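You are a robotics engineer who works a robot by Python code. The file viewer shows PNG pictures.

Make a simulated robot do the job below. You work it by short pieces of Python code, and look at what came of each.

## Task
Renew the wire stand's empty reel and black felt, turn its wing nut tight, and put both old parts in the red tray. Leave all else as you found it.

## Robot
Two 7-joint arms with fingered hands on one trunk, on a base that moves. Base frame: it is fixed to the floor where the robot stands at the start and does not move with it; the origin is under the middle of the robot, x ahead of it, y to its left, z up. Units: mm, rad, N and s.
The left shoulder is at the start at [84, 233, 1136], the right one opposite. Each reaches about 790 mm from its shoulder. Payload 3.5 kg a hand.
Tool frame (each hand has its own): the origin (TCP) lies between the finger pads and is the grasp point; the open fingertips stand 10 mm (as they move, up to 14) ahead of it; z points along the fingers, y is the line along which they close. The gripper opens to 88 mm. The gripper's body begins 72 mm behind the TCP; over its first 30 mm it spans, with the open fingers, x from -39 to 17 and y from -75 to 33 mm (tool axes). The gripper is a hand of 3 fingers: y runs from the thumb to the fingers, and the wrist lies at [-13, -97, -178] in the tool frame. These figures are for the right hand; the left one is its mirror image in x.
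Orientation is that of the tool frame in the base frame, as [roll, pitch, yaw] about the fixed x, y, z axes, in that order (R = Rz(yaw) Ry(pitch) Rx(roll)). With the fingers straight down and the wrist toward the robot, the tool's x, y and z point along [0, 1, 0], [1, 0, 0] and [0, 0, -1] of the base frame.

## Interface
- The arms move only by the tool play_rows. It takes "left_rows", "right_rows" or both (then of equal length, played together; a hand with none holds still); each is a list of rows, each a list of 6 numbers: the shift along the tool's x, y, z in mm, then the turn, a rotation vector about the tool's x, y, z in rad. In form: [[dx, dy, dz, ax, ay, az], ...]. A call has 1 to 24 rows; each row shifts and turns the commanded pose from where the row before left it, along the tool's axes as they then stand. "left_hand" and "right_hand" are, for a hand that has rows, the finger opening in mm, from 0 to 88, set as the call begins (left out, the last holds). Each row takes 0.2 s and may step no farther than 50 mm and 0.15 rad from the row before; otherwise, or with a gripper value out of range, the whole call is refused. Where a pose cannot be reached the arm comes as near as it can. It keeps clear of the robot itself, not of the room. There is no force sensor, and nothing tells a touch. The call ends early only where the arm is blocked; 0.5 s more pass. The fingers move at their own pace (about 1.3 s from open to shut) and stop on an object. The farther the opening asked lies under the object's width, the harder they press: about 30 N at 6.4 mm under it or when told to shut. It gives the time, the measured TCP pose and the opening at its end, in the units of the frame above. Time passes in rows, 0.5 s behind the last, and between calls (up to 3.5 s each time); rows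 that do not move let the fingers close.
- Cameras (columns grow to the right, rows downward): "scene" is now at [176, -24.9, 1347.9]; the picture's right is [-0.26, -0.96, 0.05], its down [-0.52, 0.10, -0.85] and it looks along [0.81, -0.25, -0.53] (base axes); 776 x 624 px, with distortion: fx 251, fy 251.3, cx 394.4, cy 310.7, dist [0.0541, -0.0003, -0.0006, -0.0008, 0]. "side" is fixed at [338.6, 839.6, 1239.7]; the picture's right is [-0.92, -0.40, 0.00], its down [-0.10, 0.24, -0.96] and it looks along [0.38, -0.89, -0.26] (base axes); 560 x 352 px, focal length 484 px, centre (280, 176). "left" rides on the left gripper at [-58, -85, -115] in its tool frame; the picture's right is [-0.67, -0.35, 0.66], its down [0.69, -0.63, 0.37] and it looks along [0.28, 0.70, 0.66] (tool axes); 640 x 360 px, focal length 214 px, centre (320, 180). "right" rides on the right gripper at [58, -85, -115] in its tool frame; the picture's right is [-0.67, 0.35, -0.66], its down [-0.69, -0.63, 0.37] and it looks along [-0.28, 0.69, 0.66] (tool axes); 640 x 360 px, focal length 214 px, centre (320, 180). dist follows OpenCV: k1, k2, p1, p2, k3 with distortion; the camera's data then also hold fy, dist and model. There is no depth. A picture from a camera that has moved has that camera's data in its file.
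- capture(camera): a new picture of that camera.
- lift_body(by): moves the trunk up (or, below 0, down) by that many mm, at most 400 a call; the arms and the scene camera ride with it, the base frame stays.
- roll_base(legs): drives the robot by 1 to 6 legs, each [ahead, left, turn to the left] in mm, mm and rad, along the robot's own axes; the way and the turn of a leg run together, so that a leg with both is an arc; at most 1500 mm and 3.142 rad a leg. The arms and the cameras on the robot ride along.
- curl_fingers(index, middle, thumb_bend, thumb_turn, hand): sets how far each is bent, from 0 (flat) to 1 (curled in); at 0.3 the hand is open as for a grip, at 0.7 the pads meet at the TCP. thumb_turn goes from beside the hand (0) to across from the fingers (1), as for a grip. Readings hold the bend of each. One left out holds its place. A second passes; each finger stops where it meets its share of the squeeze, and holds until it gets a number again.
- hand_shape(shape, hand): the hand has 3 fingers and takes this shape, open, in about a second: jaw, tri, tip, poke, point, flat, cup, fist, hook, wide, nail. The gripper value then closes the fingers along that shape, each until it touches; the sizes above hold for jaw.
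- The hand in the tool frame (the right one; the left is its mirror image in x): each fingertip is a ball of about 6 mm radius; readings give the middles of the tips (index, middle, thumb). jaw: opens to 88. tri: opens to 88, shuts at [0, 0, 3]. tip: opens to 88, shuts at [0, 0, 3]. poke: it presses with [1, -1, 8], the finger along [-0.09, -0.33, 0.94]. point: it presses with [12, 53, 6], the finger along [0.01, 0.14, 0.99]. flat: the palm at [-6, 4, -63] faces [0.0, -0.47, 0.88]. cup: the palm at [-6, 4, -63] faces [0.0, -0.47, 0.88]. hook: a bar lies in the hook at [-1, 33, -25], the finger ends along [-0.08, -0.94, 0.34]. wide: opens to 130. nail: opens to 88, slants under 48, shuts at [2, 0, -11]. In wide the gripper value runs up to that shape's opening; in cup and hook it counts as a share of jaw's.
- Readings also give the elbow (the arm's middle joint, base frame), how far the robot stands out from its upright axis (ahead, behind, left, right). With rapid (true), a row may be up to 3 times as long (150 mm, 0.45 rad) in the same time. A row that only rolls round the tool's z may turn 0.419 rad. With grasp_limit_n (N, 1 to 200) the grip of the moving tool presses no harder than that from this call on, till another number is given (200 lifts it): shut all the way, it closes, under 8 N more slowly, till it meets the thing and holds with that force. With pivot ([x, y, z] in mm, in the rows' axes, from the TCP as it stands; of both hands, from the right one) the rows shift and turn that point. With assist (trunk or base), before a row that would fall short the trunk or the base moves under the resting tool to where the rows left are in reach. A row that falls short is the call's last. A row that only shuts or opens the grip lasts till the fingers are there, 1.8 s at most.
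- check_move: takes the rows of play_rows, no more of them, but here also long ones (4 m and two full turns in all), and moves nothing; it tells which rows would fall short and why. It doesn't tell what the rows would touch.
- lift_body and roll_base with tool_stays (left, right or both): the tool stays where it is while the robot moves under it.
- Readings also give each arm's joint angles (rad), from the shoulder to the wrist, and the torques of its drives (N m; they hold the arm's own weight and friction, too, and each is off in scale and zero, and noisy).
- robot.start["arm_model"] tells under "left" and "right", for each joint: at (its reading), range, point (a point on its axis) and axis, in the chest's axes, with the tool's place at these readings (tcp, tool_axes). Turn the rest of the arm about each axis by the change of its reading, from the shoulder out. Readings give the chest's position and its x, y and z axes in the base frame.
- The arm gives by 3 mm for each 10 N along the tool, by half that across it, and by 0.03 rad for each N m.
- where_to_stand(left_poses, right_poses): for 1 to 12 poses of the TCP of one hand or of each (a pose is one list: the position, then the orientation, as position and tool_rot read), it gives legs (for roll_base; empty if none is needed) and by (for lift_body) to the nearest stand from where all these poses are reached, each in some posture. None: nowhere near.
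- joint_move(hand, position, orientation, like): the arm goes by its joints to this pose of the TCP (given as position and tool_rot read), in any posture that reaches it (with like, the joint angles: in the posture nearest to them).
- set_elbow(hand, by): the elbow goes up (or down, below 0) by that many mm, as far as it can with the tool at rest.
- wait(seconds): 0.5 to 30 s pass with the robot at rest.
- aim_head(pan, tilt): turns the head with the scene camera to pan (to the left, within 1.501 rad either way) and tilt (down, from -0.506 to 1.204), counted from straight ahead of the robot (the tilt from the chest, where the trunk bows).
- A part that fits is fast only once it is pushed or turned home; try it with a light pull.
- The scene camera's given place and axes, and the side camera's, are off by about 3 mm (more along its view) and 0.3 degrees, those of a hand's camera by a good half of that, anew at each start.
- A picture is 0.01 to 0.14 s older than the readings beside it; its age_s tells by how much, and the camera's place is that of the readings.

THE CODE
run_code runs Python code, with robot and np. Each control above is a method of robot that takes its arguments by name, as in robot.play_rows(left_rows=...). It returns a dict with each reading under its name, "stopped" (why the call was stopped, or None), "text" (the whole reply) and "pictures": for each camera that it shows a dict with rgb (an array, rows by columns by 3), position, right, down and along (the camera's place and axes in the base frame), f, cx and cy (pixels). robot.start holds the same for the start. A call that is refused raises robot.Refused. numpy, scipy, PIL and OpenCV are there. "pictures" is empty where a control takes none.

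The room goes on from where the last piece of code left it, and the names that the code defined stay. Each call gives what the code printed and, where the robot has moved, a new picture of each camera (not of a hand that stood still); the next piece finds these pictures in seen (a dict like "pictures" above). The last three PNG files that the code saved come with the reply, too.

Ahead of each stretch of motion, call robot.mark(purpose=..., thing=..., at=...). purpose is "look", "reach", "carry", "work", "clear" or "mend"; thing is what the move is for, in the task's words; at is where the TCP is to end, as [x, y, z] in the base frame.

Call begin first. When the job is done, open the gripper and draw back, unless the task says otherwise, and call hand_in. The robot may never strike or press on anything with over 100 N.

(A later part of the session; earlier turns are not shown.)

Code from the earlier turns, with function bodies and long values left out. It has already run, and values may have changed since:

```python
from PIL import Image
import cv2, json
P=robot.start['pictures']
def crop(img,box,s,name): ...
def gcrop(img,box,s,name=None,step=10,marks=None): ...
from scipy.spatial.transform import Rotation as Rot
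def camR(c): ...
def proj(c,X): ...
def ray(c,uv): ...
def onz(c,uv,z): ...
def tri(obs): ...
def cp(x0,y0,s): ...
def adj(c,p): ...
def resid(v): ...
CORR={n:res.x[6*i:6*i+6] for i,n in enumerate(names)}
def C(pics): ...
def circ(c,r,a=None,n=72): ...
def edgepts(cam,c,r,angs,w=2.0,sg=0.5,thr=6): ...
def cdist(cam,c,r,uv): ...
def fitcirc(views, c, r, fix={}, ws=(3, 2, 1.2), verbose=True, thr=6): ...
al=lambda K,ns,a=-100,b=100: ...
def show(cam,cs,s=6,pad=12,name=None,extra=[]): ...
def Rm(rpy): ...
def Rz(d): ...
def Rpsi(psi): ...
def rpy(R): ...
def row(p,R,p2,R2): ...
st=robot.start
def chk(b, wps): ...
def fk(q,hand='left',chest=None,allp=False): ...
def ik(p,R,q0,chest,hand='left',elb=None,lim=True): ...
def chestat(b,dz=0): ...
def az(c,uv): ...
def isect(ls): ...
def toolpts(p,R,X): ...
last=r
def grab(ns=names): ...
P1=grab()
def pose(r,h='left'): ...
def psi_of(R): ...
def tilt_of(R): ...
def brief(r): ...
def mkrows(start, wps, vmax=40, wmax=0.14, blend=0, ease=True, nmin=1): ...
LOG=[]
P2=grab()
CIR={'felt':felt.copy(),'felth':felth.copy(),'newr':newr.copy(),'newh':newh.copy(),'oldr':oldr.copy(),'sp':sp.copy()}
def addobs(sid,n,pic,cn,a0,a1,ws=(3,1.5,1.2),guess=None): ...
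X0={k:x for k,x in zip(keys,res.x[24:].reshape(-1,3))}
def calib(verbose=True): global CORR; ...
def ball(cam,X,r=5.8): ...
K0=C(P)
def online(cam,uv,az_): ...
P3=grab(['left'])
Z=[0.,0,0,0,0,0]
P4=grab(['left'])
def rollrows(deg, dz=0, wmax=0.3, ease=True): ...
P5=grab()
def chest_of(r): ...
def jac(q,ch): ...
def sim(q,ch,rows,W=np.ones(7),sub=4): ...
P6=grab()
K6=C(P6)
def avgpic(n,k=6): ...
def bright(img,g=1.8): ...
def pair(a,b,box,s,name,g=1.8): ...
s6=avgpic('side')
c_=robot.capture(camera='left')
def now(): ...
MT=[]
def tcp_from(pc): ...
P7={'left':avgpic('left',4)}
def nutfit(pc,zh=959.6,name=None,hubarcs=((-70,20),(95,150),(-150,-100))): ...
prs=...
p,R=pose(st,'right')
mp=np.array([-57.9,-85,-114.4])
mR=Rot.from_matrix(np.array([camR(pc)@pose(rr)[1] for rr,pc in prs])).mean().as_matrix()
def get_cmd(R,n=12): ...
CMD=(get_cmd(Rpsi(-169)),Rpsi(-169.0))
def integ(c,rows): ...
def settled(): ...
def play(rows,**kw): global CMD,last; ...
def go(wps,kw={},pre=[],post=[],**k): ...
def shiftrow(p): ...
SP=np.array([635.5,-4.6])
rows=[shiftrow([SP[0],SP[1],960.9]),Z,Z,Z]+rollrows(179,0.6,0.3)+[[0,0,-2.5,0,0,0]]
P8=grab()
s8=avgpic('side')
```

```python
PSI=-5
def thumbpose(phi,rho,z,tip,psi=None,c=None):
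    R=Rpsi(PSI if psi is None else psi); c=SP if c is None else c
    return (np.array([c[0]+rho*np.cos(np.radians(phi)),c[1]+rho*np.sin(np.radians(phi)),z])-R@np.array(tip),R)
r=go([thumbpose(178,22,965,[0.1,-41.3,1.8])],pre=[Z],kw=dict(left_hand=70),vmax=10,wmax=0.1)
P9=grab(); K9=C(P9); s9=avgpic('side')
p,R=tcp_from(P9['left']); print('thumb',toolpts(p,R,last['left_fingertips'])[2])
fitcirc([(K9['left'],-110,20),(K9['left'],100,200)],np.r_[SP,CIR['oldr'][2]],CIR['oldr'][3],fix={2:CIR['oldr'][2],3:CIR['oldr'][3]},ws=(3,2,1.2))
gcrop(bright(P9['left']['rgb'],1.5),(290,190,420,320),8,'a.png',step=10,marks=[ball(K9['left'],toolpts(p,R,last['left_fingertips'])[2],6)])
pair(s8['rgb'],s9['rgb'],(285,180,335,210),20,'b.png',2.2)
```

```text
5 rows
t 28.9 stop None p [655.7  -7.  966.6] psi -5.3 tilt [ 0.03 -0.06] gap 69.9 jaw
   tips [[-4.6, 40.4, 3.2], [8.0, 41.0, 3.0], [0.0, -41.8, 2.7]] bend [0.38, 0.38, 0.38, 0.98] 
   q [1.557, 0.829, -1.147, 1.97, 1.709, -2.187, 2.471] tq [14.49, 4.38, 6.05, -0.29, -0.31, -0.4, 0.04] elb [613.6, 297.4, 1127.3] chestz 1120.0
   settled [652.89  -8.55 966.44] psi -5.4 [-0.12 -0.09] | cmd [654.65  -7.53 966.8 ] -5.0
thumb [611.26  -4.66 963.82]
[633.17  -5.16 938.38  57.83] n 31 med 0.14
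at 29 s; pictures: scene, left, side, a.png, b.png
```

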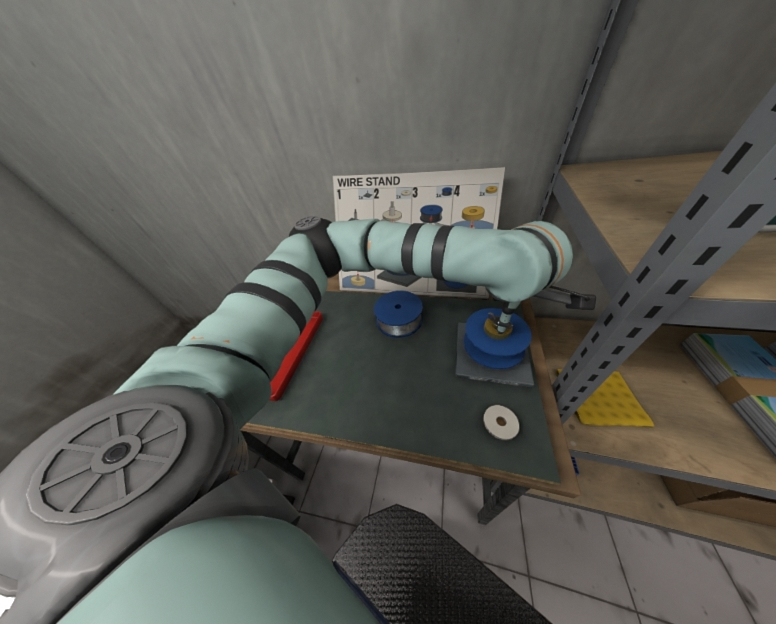

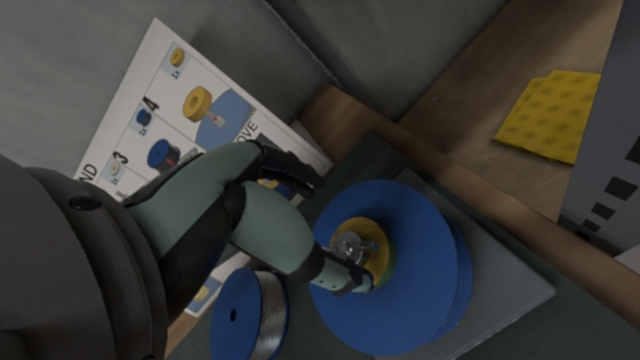

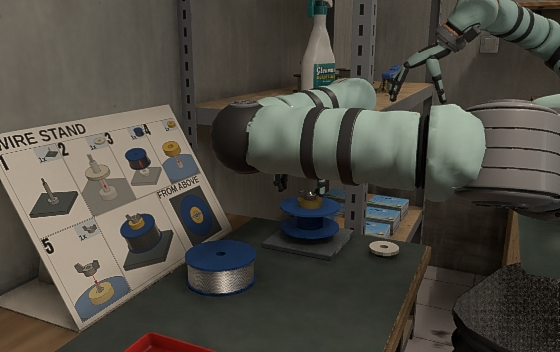

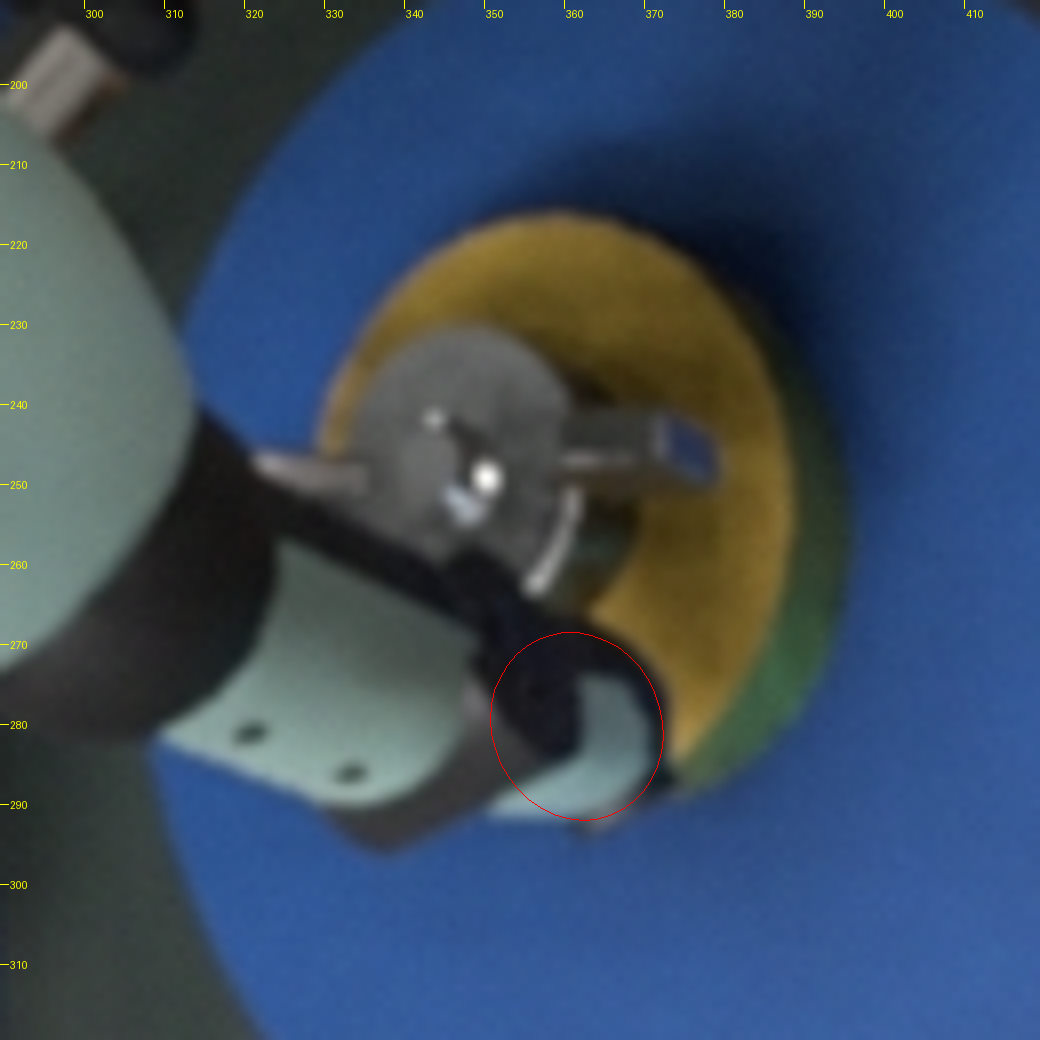

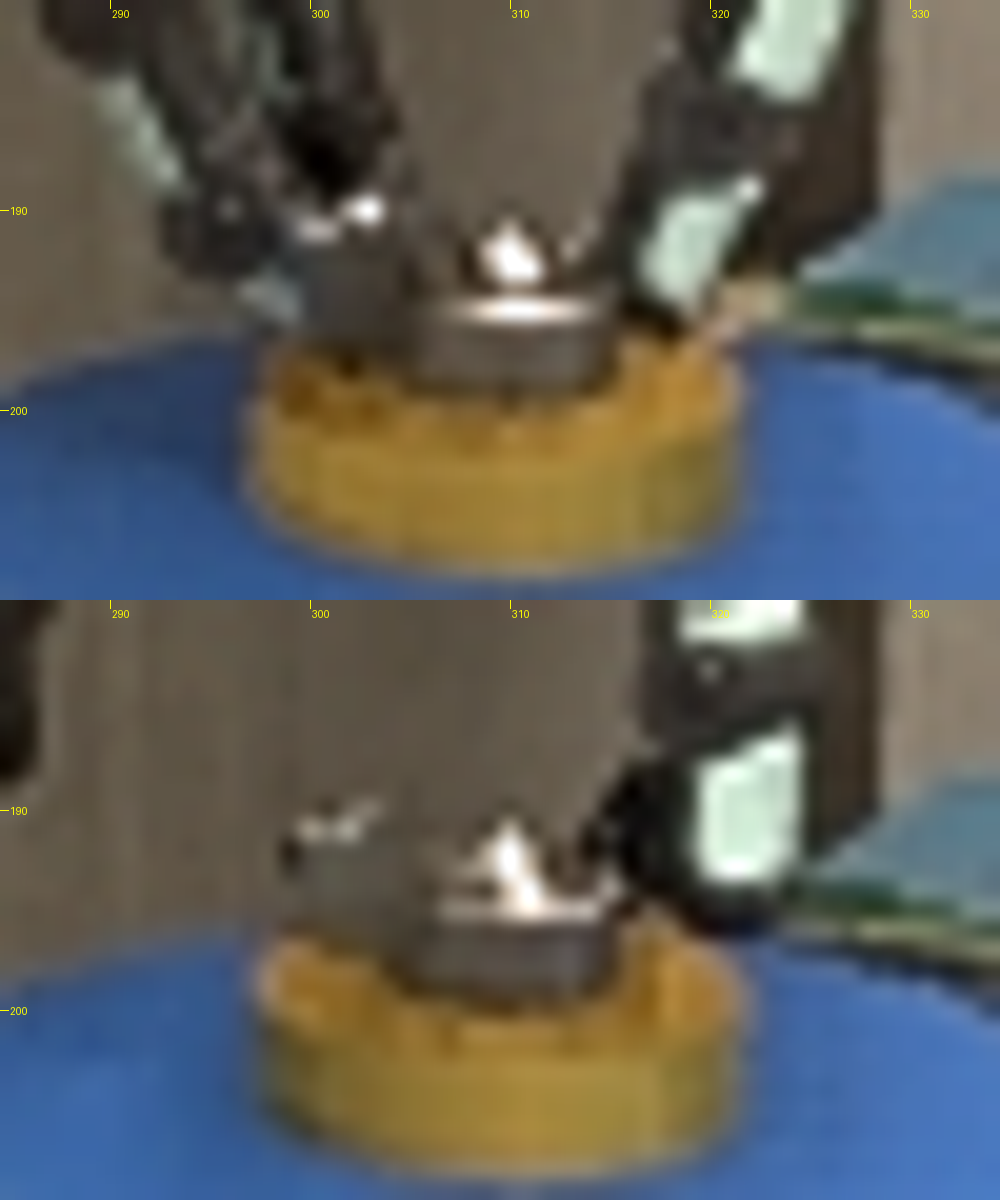

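```python
TIP=[0,-41.8,2.7]; OC=np.array([635.2,-4.2])
def orbit(phi0,dphi,z0,z1,rho=20,step=24,c=None):
    n=int(np.ceil(abs(dphi)/step))+1; v=np.ones(n);v[0]=v[-1]=.5; s=np.cumsum(v)/v.sum()
    rows=[];cur=CMD
    for t in s:
        nx=thumbpose(phi0+dphi*t,rho,z0+(z1-z0)*t,TIP,c=OC if c is None else c); rows.append([float(x) for x in row(cur[0],cur[1],nx[0],nx[1])]); cur=nx
    return rows
r=play(orbit(178,386,965,966))
PHI=204
P10=grab(); K10=C(P10); s10=avgpic('side')
gcrop(bright(P10['left']['rgb'],1.5),(290,190,420,320),8,'a.png',step=10)
pair(s9['rgb'],s10['rgb'],(285,180,335,210),20,'b.png',2.2)
```

```text
t 33.0 stop None p [658.1 -14.5 969.4] psi -5.3 tilt [ 0.03 -0.06] gap 68.0 jaw
   tips [[-4.6, 40.4, 3.2], [8.0, 41.0, 3.0], [-0.9, -43.6, 2.6]] bend [0.38, 0.38, 0.39, 0.98] 
   q [1.553, 0.799, -1.143, 1.927, 1.693, -2.18, 2.447] tq [14.97, 4.81, 6.75, -0.58, -0.58, -0.3, 0.13] elb [615.4, 290.5, 1130.9] chestz 1122.0
   settled [657.2  -16.4  968.18] psi -5.4 [-0.03 -0.09] | cmd [658.57 -15.98 968.7 ] -5.0
at 33 s; pictures: scene, left, side, a.png, b.png
```

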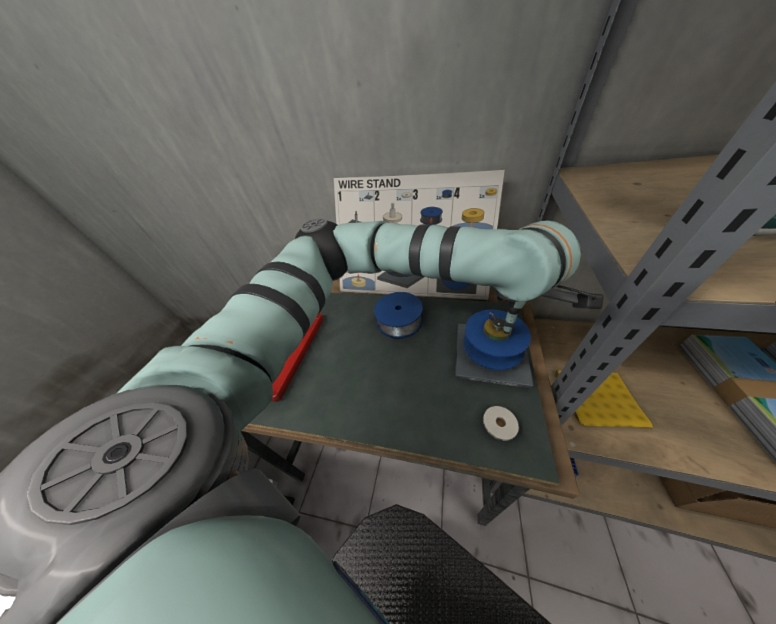

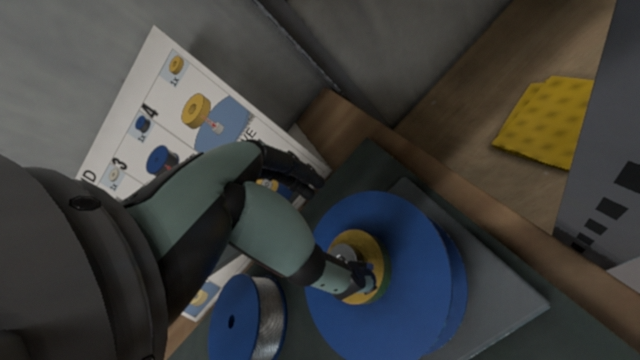

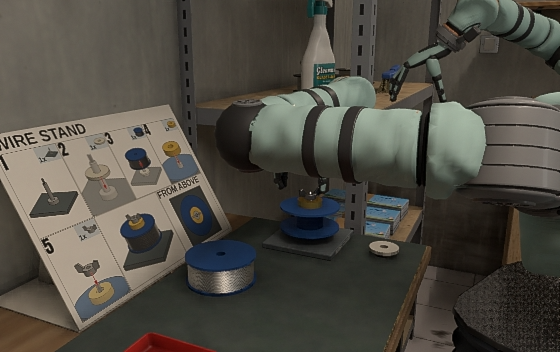

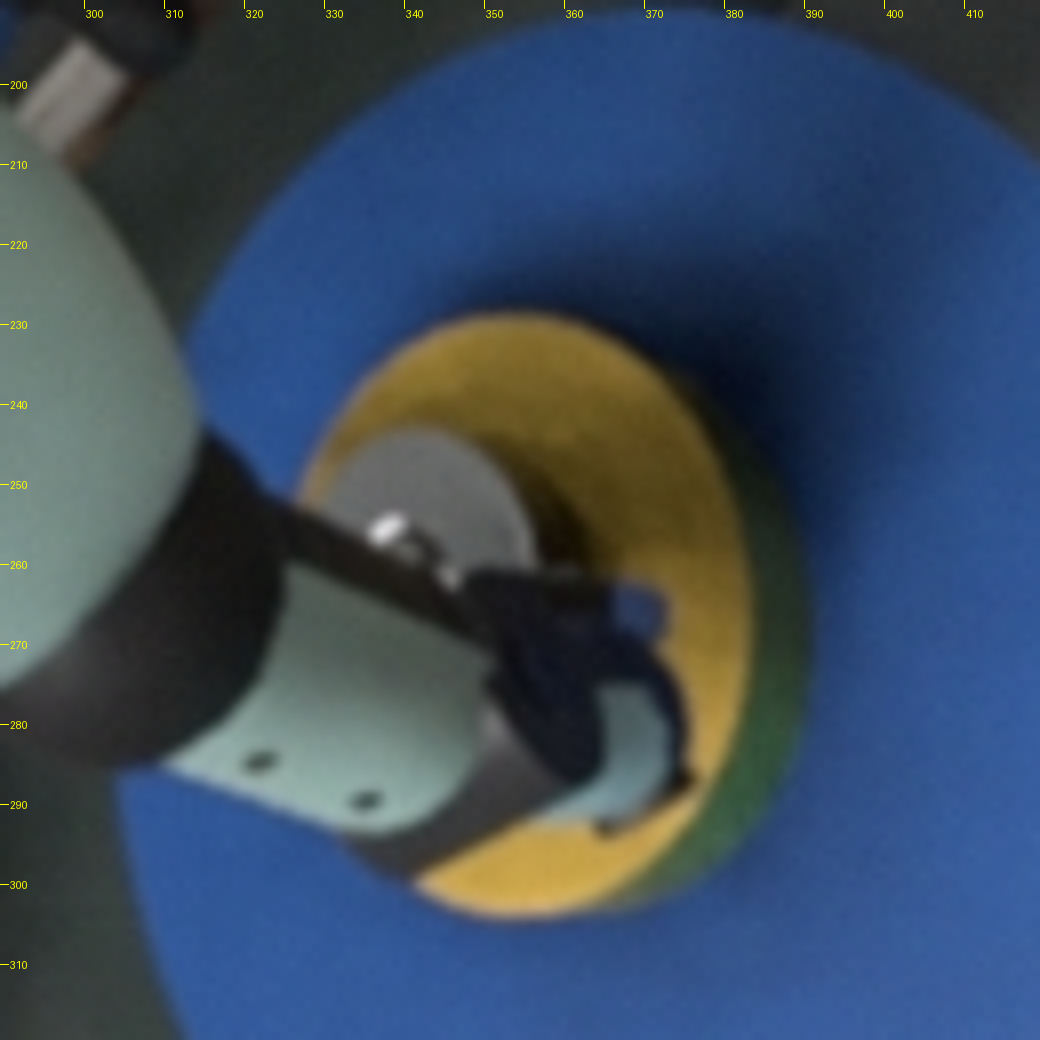

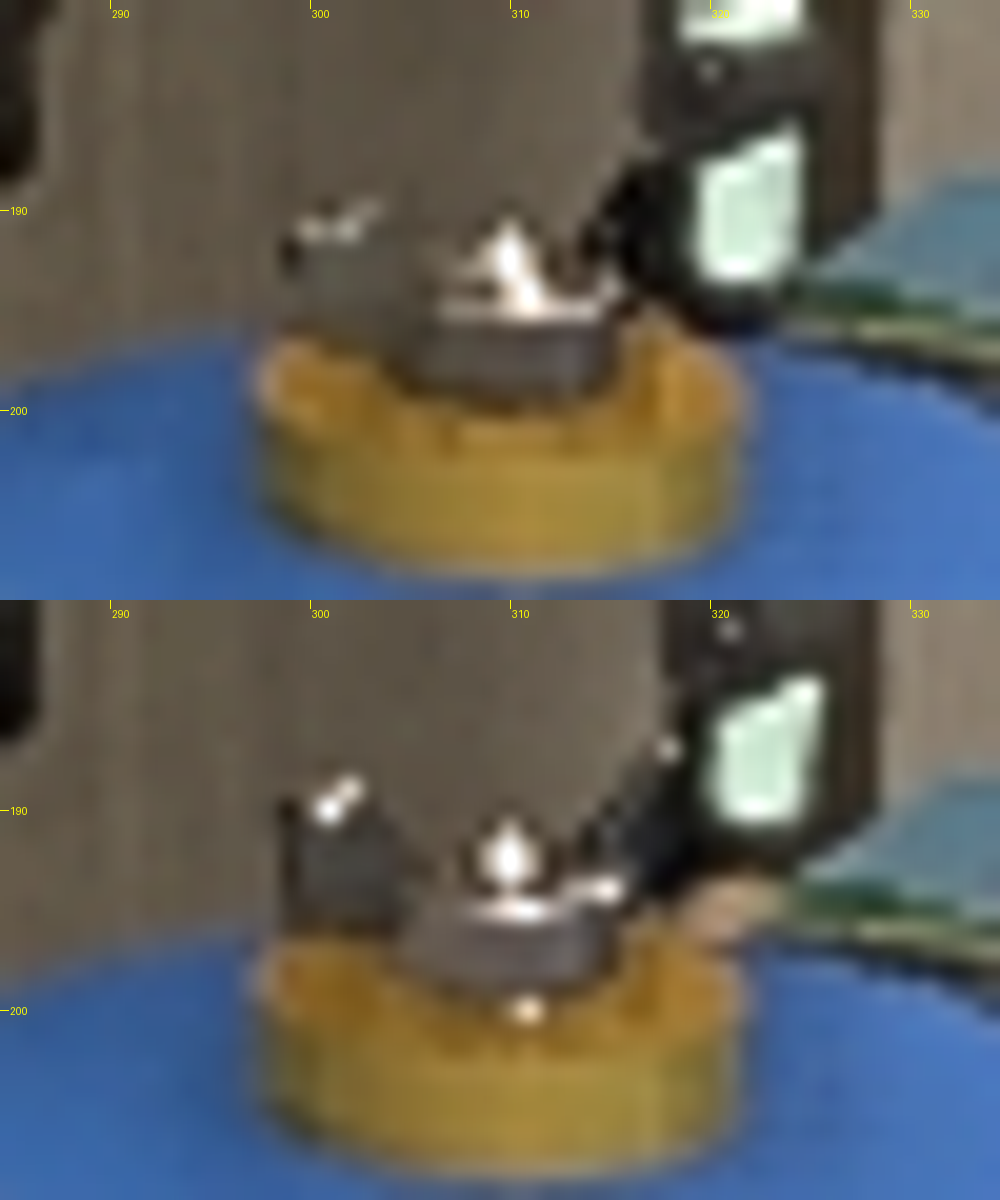

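```python
def nutz(pc,zh,sarcs=((-110,30),),hubarcs=((-70,20),),name=None,box=(310,205,410,315),g=1.5):
    cam=adj(pc,CORR['left']); base=np.degrees(np.arctan2(SP[1]-cam['position'][1],SP[0]-cam['position'][0]))
    o=fitcirc([(cam,-110,20),(cam,100,200)],np.r_[SP,CIR['oldr'][2]],CIR['oldr'][3],fix={2:CIR['oldr'][2],3:CIR['oldr'][3]},ws=(4,2,1.2),verbose=False)
    s=fitcirc([(cam,a,b) for a,b in sarcs],np.r_[o[:2],CIR['sp'][2]],CIR['sp'][3],fix={2:CIR['sp'][2],3:CIR['sp'][3]},ws=(2,1.2),verbose=False)
    h=fitcirc([(cam,a,b) for a,b in hubarcs],[s[0],s[1],zh],11.7,fix={0:s[0],1:s[1],3:11.7},ws=(2,1.2),verbose=False,thr=4)
    print('reel',o[:2],'spacer',s[:2],'hub z %.2f'%h[2],'tcp',tcp_from(pc)[0])
    return gcrop(bright(pc['rgb'],g),box,9,name,marks=[proj(cam,circ(c,c[3])) for c in (s,h)]),s,h
for pc,z in ((P3['left'],959.6),(P7['left'],960.2)): nutz(pc,z,hubarcs=((-90,0),(100,180)))
nutz(P9['left'],961,sarcs=((-140,0),),hubarcs=((-130,-20),),name='a.png')
P10['left']=avgpic('left',4)
nutz(P10['left'],962,sarcs=((-140,-10),),hubarcs=((-140,-20),),name='b.png')
```

```text
reel [635.2   -5.35] spacer [635.65  -4.89] hub z 960.25 tcp [634.36  -6.52 958.74]
reel [635.69  -4.85] spacer [636.01  -4.46] hub z 960.23 tcp [634.61  -3.45 961.77]
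reel [633.62  -4.89] spacer [633.22  -5.44] hub z 961.49 tcp [652.89  -8.55 966.44]
reel [633.96  -4.19] spacer [633.99  -4.65] hub z 962.21 tcp [657.2  -16.4  968.18]
at 33 s; pictures: a.png, b.png
```

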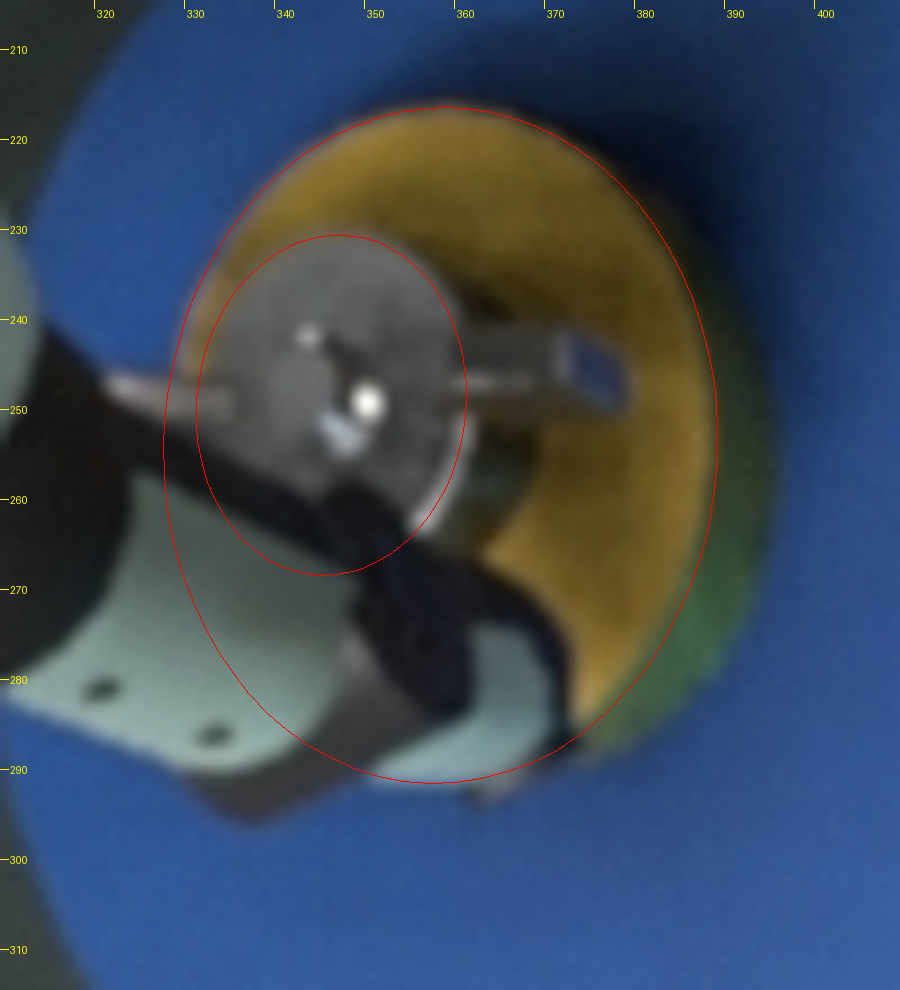

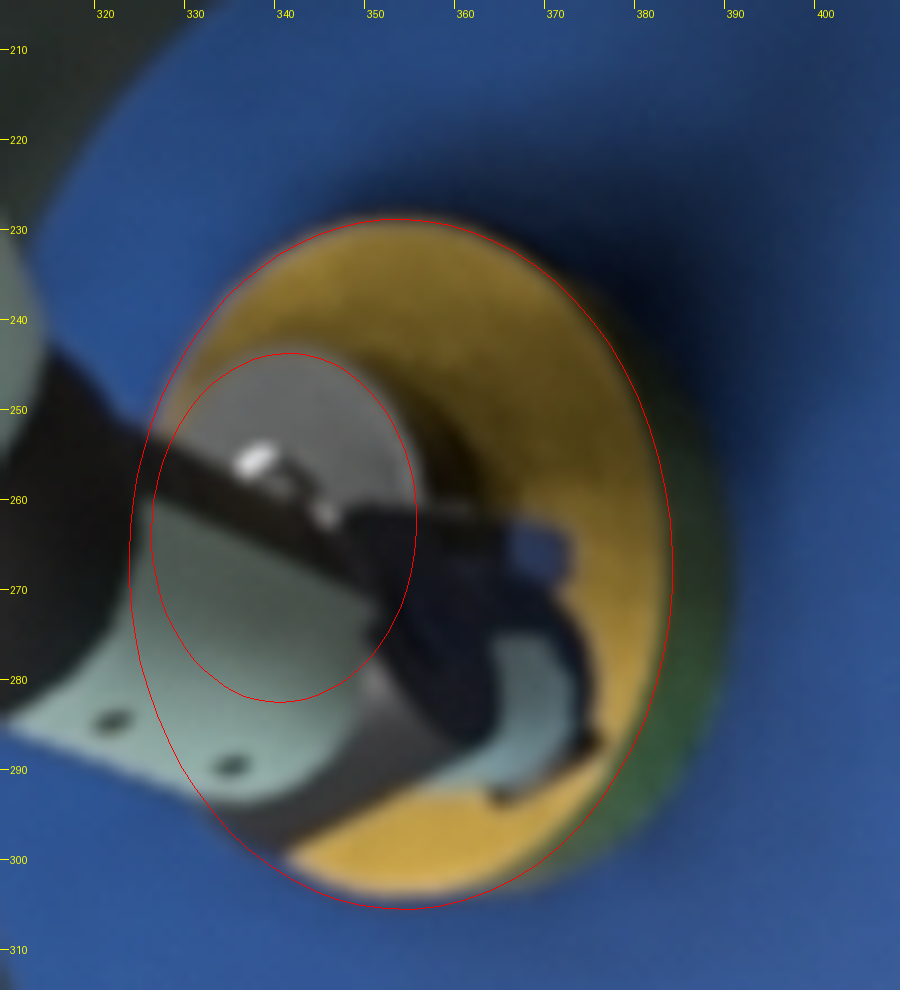

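```python
r=play(orbit(PHI,560,966,967.8,step=25)); PHI=(PHI+560)%360
P11=grab(); K11=C(P11); s11=avgpic('side'); P11['left']=avgpic('left',4)
gcrop(bright(P11['left']['rgb'],1.5),(310,220,450,360),7,'a.png',step=10)
pair(s10['rgb'],s11['rgb'],(285,180,335,210),20,'b.png',2.2)
```

```text
t 38.6 stop None p [691.3   6.5 971.5] psi -5.2 tilt [ 0.18 -0.25] gap 67.2 jaw
   tips [[-4.6, 40.4, 3.2], [8.0, 41.0, 3.0], [1.1, -38.0, 3.3]] bend [0.38, 0.38, 0.4, 1.0] 
   q [1.489, 0.862, -1.07, 1.895, 1.634, -2.129, 2.3] tq [14.28, 5.01, 6.18, -0.34, -0.05, -0.34, -0.12] elb [614.1, 313.4, 1116.6] chestz 1120.7
   settled [691.34   6.57 971.39] psi -5.2 [ 0.09 -0.18] | cmd [691.23   6.05 970.5 ] -5.0
at 39 s; pictures: scene, left, side, a.png, b.png
```

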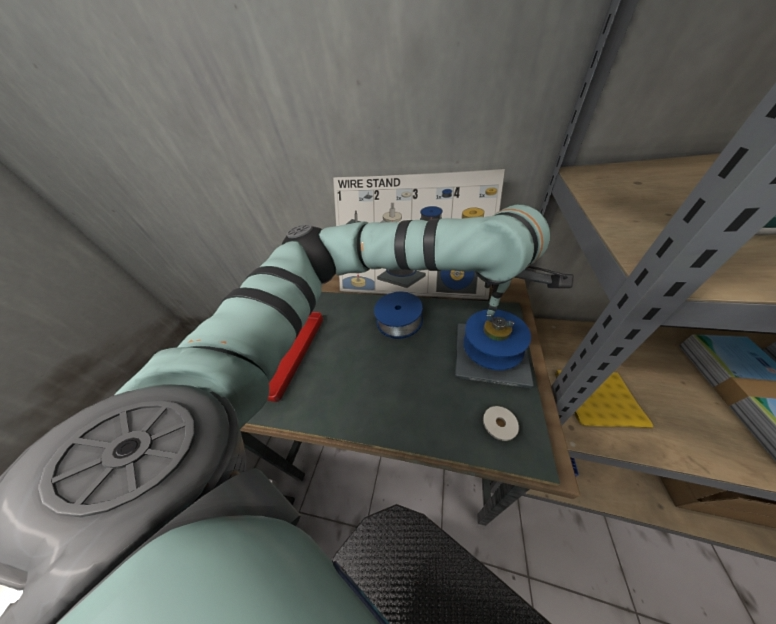

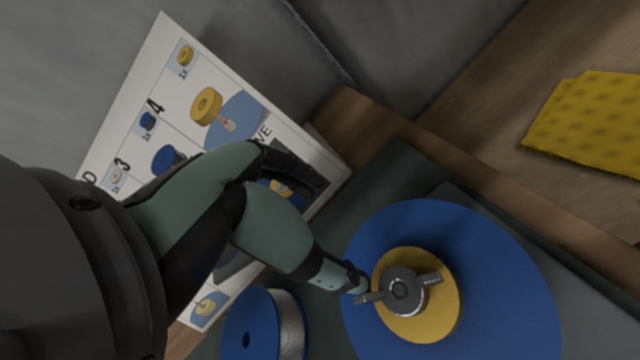

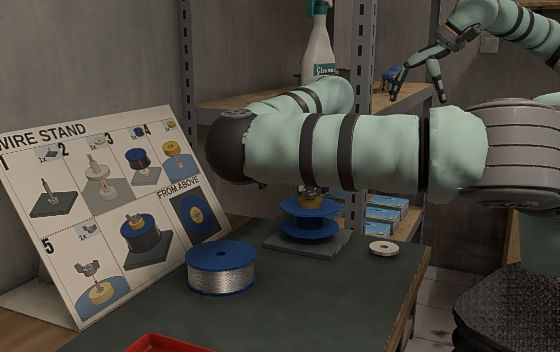

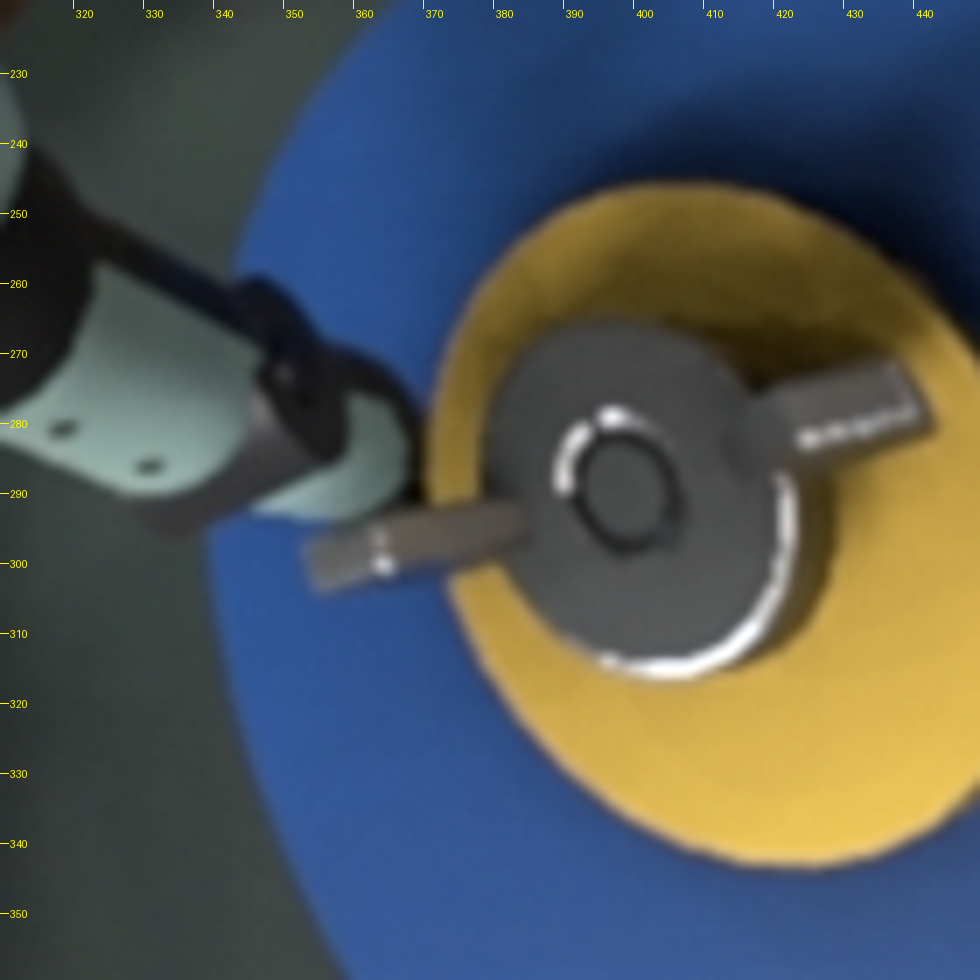

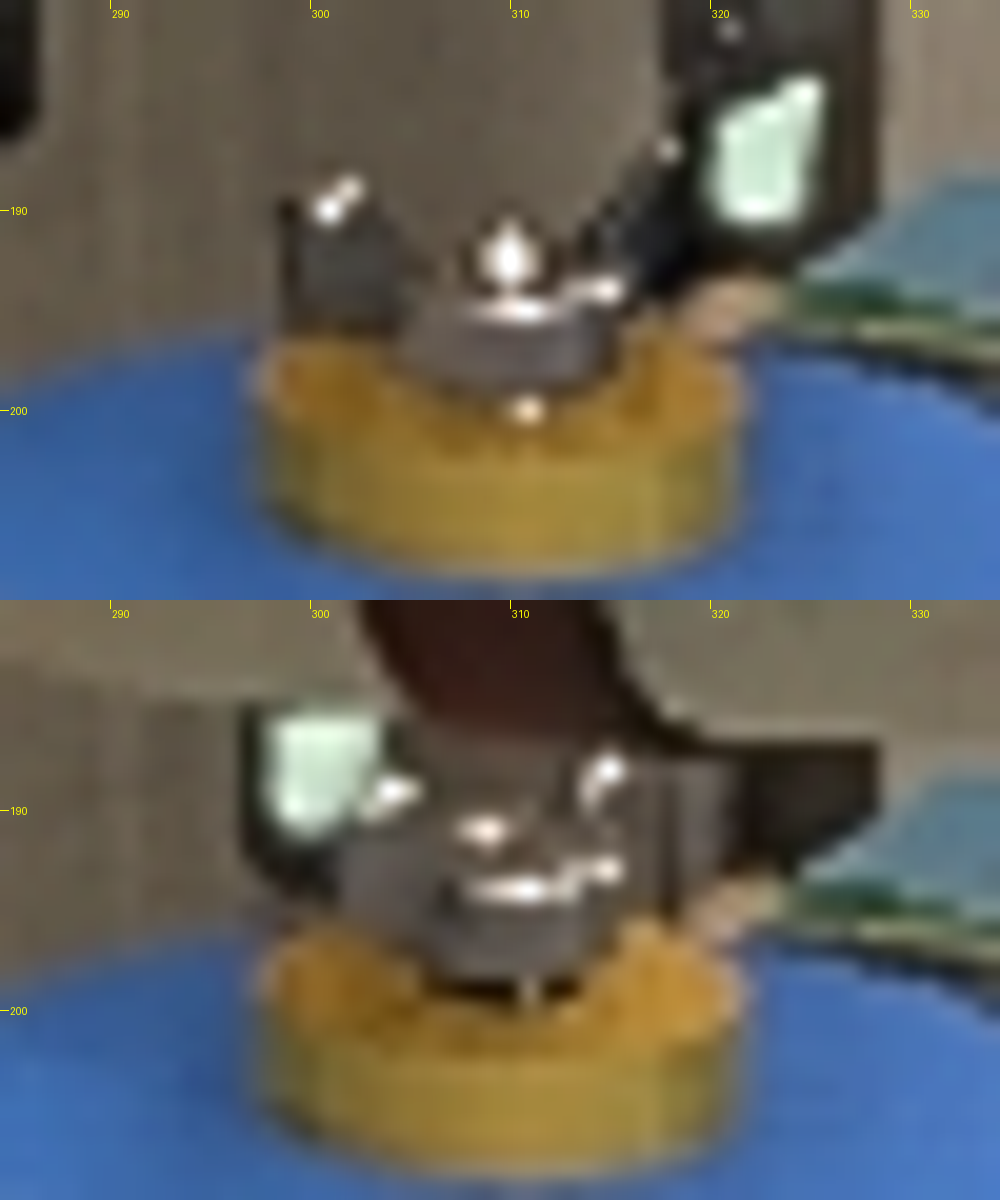

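```python
def nutz2(pc,zh,name=None,sarcs=((-180,180),),hubarcs=((-180,180),),g=1.5):
    cam=adj(pc,CORR['left']); p,R=tcp_from(pc)
    s=fitcirc([(cam,a,b) for a,b in sarcs],np.r_[SP+[-1,0],CIR['sp'][2]],CIR['sp'][3],fix={2:CIR['sp'][2],3:CIR['sp'][3]},ws=(5,3,2,1.2),verbose=False)
    h=fitcirc([(cam,a,b) for a,b in hubarcs],[s[0],s[1],zh],11.7,fix={0:s[0],1:s[1],3:11.7},ws=(3,2,1.2),verbose=False,thr=4)
    t=toolpts(p,R,last['left_fingertips'])[2]; d=t[:2]-s[:2]
    print('spacer',s[:2],'hub z %.2f'%h[2],'thumb rho %.1f phi %.0f z %.1f'%(np.linalg.norm(d),np.degrees(np.arctan2(d[1],d[0])),t[2]),'axis in cmd',CMD[0][:2]+s[:2]-p[:2])
    u=proj(cam,s[:3]).astype(int); 
    gcrop(bright(pc['rgb'],g),(u[0]-75,max(0,min(u[1]-55,250)),u[0]+55,min(360,u[1]+55)),7,name,marks=[proj(cam,circ(c,c[3])) for c in (s,h)]+[ball(cam,t,6)])
    return s,h
s,h=nutz2(P11['left'],964,'a.png',sarcs=((-100,100),(120,180),(-180,-160)))
cam=K11['left']
for z in (972,974): print(onz(cam,(364,297.5),z)-np.r_[s[:2],0],onz(cam,(438.5,275.5),z)-np.r_[s[:2],0])
```

```text
spacer [635.79  -2.71] hub z 963.99 thumb rho 22.7 phi 38 z 968.1 axis in cmd [635.61  -3.43]
[  5.3   15.77 972.  ] [ -8.52 -21.51 972.  ]
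[  4.65  14.78 974.  ] [ -8.93 -21.85 974.  ]
at 39 s; pictures: a.png
```

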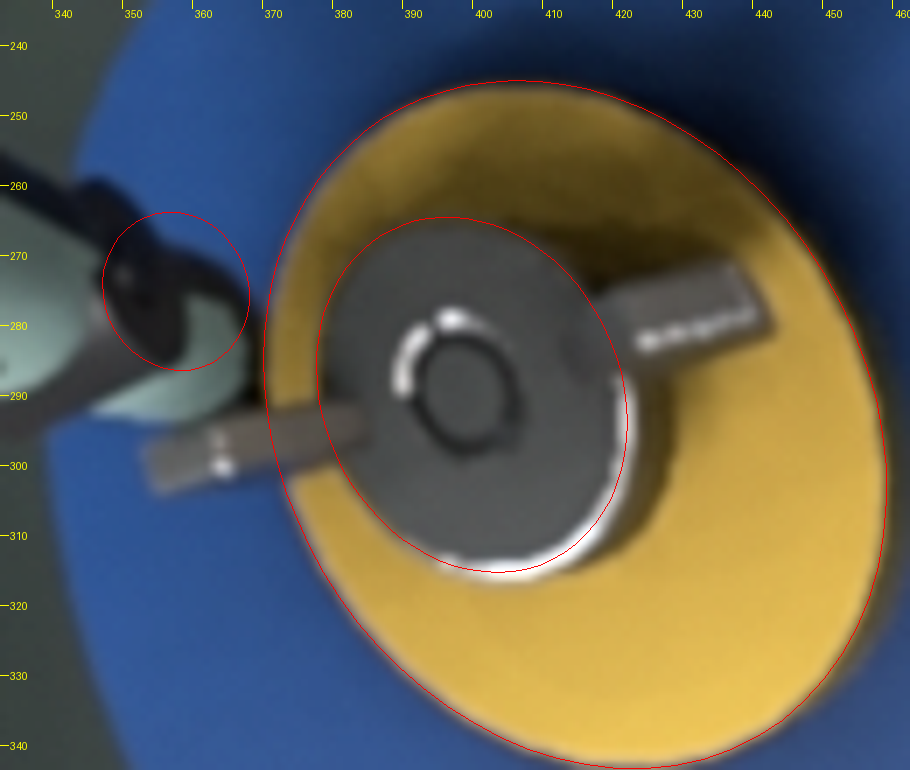

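```python
def rectify(cam,X,w,h,s=6):
    a=X0['shBR']-X0['shBL'];a/=np.linalg.norm(a);b=X0['shBL']-X0['shTL'];b-=a*(a@b);b/=np.linalg.norm(b)
    u,v=np.meshgrid(np.arange(-w/2,w/2,1/s),np.arange(-h/2,h/2,1/s));Pn=X+u.reshape(-1,1)*a+v.reshape(-1,1)*b
    uv=proj(cam,Pn).reshape(u.shape+(2,)).astype(np.float32); return cv2.remap(cam['rgb'],uv[...,0],uv[...,1],cv2.INTER_CUBIC).astype(float)
sdv=adj(s11,CORR['side'])
b_=X0['shTL']-X0['shBL'];b_/=np.linalg.norm(b_)
ims=[rectify(c,X0['a2']+b_*25,70,110,6) for c in (adj(s6,CORR['side']),K6['left'],K0['left'])]
Image.fromarray(np.clip(np.hstack(ims)*1.25,0,255).astype(np.uint8)).save('a.png')
ims=[rectify(c,X0['a5']+b_*5,80,90,6) for c in (adj(s6,CORR['side']),K11['left'])]
Image.fromarray(np.clip(np.hstack(ims)*1.25,0,255).astype(np.uint8)).save('b.png')
ims=[rectify(c,X0['a4']+b_*5,70,90,6) for c in (adj(s6,CORR['side']),K11['left'],K6['right'])]
Image.fromarray(np.clip(np.hstack(ims)*1.25,0,255).astype(np.uint8)).save('c.png')
```

```text
at 39 s; pictures: a.png, b.png, c.png
```

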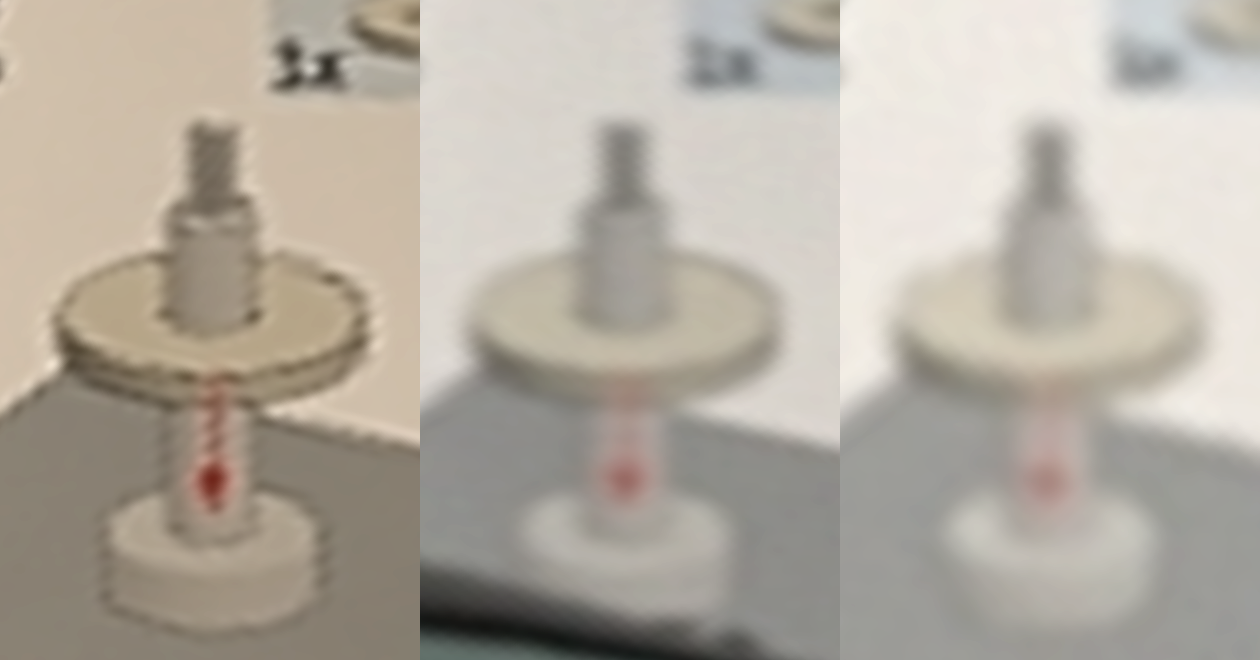

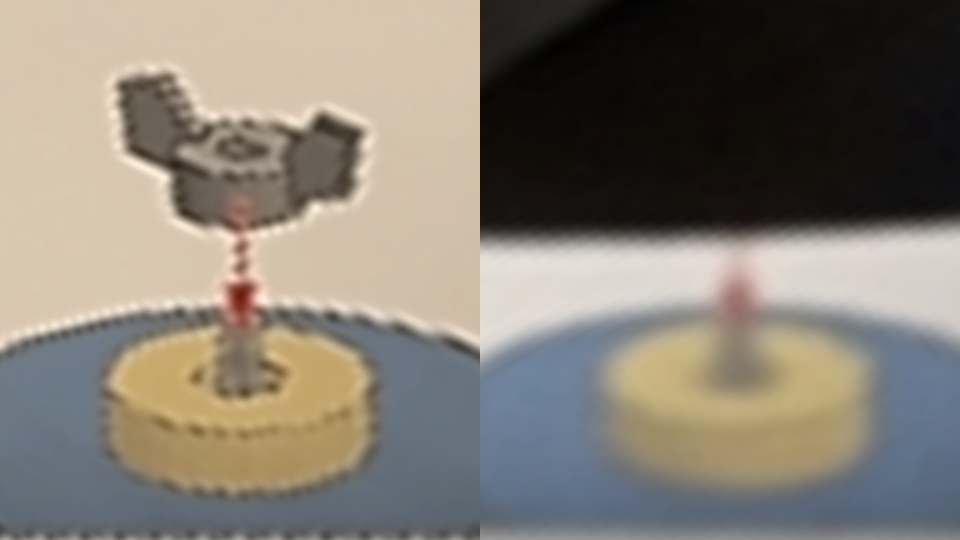

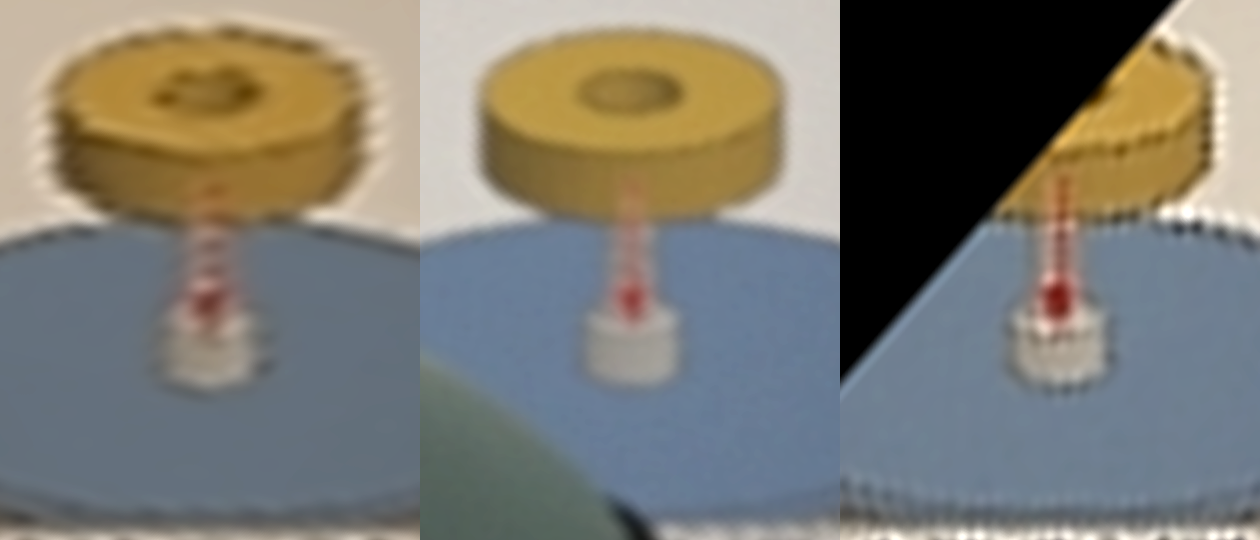

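```python
OC=np.array([635.4,-3.9]); TURNS=3.45; HZ=964.0; HIST=[(TURNS,HZ)]
def brief(r):
    p,R=pose(r); print('t',r['clock'],'stop',r['stopped'],'p',p,'psi %.1f'%psi_of(R),'gap',r['left_finger_gap'],'tips',r['left_fingertips'],'elb',r['left_elbow'],'tq',r['left_joint torques'])
    for k in r:
        if 'out of reach' in k or 'block' in k: print(k,r[k])
for i in range(3):
    r=play(orbit(PHI,360,HZ+3.7,HZ+4.95,rho=19.7,step=25)); TURNS+=1
    pc=avgpic('left',3)
    s,h=nutz2(pc,HZ+0.9,'abc'[i]+'.png',sarcs=((-100,100),(120,180),(-180,-160)))
    rise=h[2]-HZ; HZ=h[2]; HIST.append((TURNS,HZ)); print('turns',TURNS,'rise',rise)
    if not 0.75<rise<1.8 or r['stopped']: break
```

```text
t 42.8 stop None p [692.3   6.5 972.1] psi -5.3 gap 70.4 tips [[-4.6, 40.4, 3.2], [8.0, 41.0, 3.0], [-1.6, -40.8, 2.7]] elb [614.6, 315.0, 1118.6] tq [15.06, 5.48, 6.32, -0.14, -0.2, -0.35, 0.0]
   settled [690.48   6.8  974.02] psi -5.3 [ 0.11 -0.17] | cmd [691.21   6.14 971.65] -5.0
spacer [634.79  -2.22] hub z 964.88 thumb rho 18.6 phi 37 z 971.2 axis in cmd [635.52  -2.88]
turns 4.45 rise 0.8782784935090149
t 46.4 stop None p [691.    6.8 973.2] psi -5.3 gap 70.4 tips [[-4.6, 40.4, 3.2], [8.0, 41.0, 3.0], [0.1, -40.6, 2.8]] elb [613.3, 312.3, 1119.2] tq [15.16, 4.48, 6.14, -0.65, -0.21, -0.36, 0.03]
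   settled [692.95   6.66 974.13] psi -5.3 [ 0.07 -0.21] | cmd [691.21   6.14 972.53] -5.0
spacer [637.08  -2.95] hub z 964.85 thumb rho 20.5 phi 41 z 971.3 axis in cmd [635.34  -3.46]
turns 5.45 rise -0.030604526970591905
at 46 s; pictures: scene, side, a.png, b.png
```

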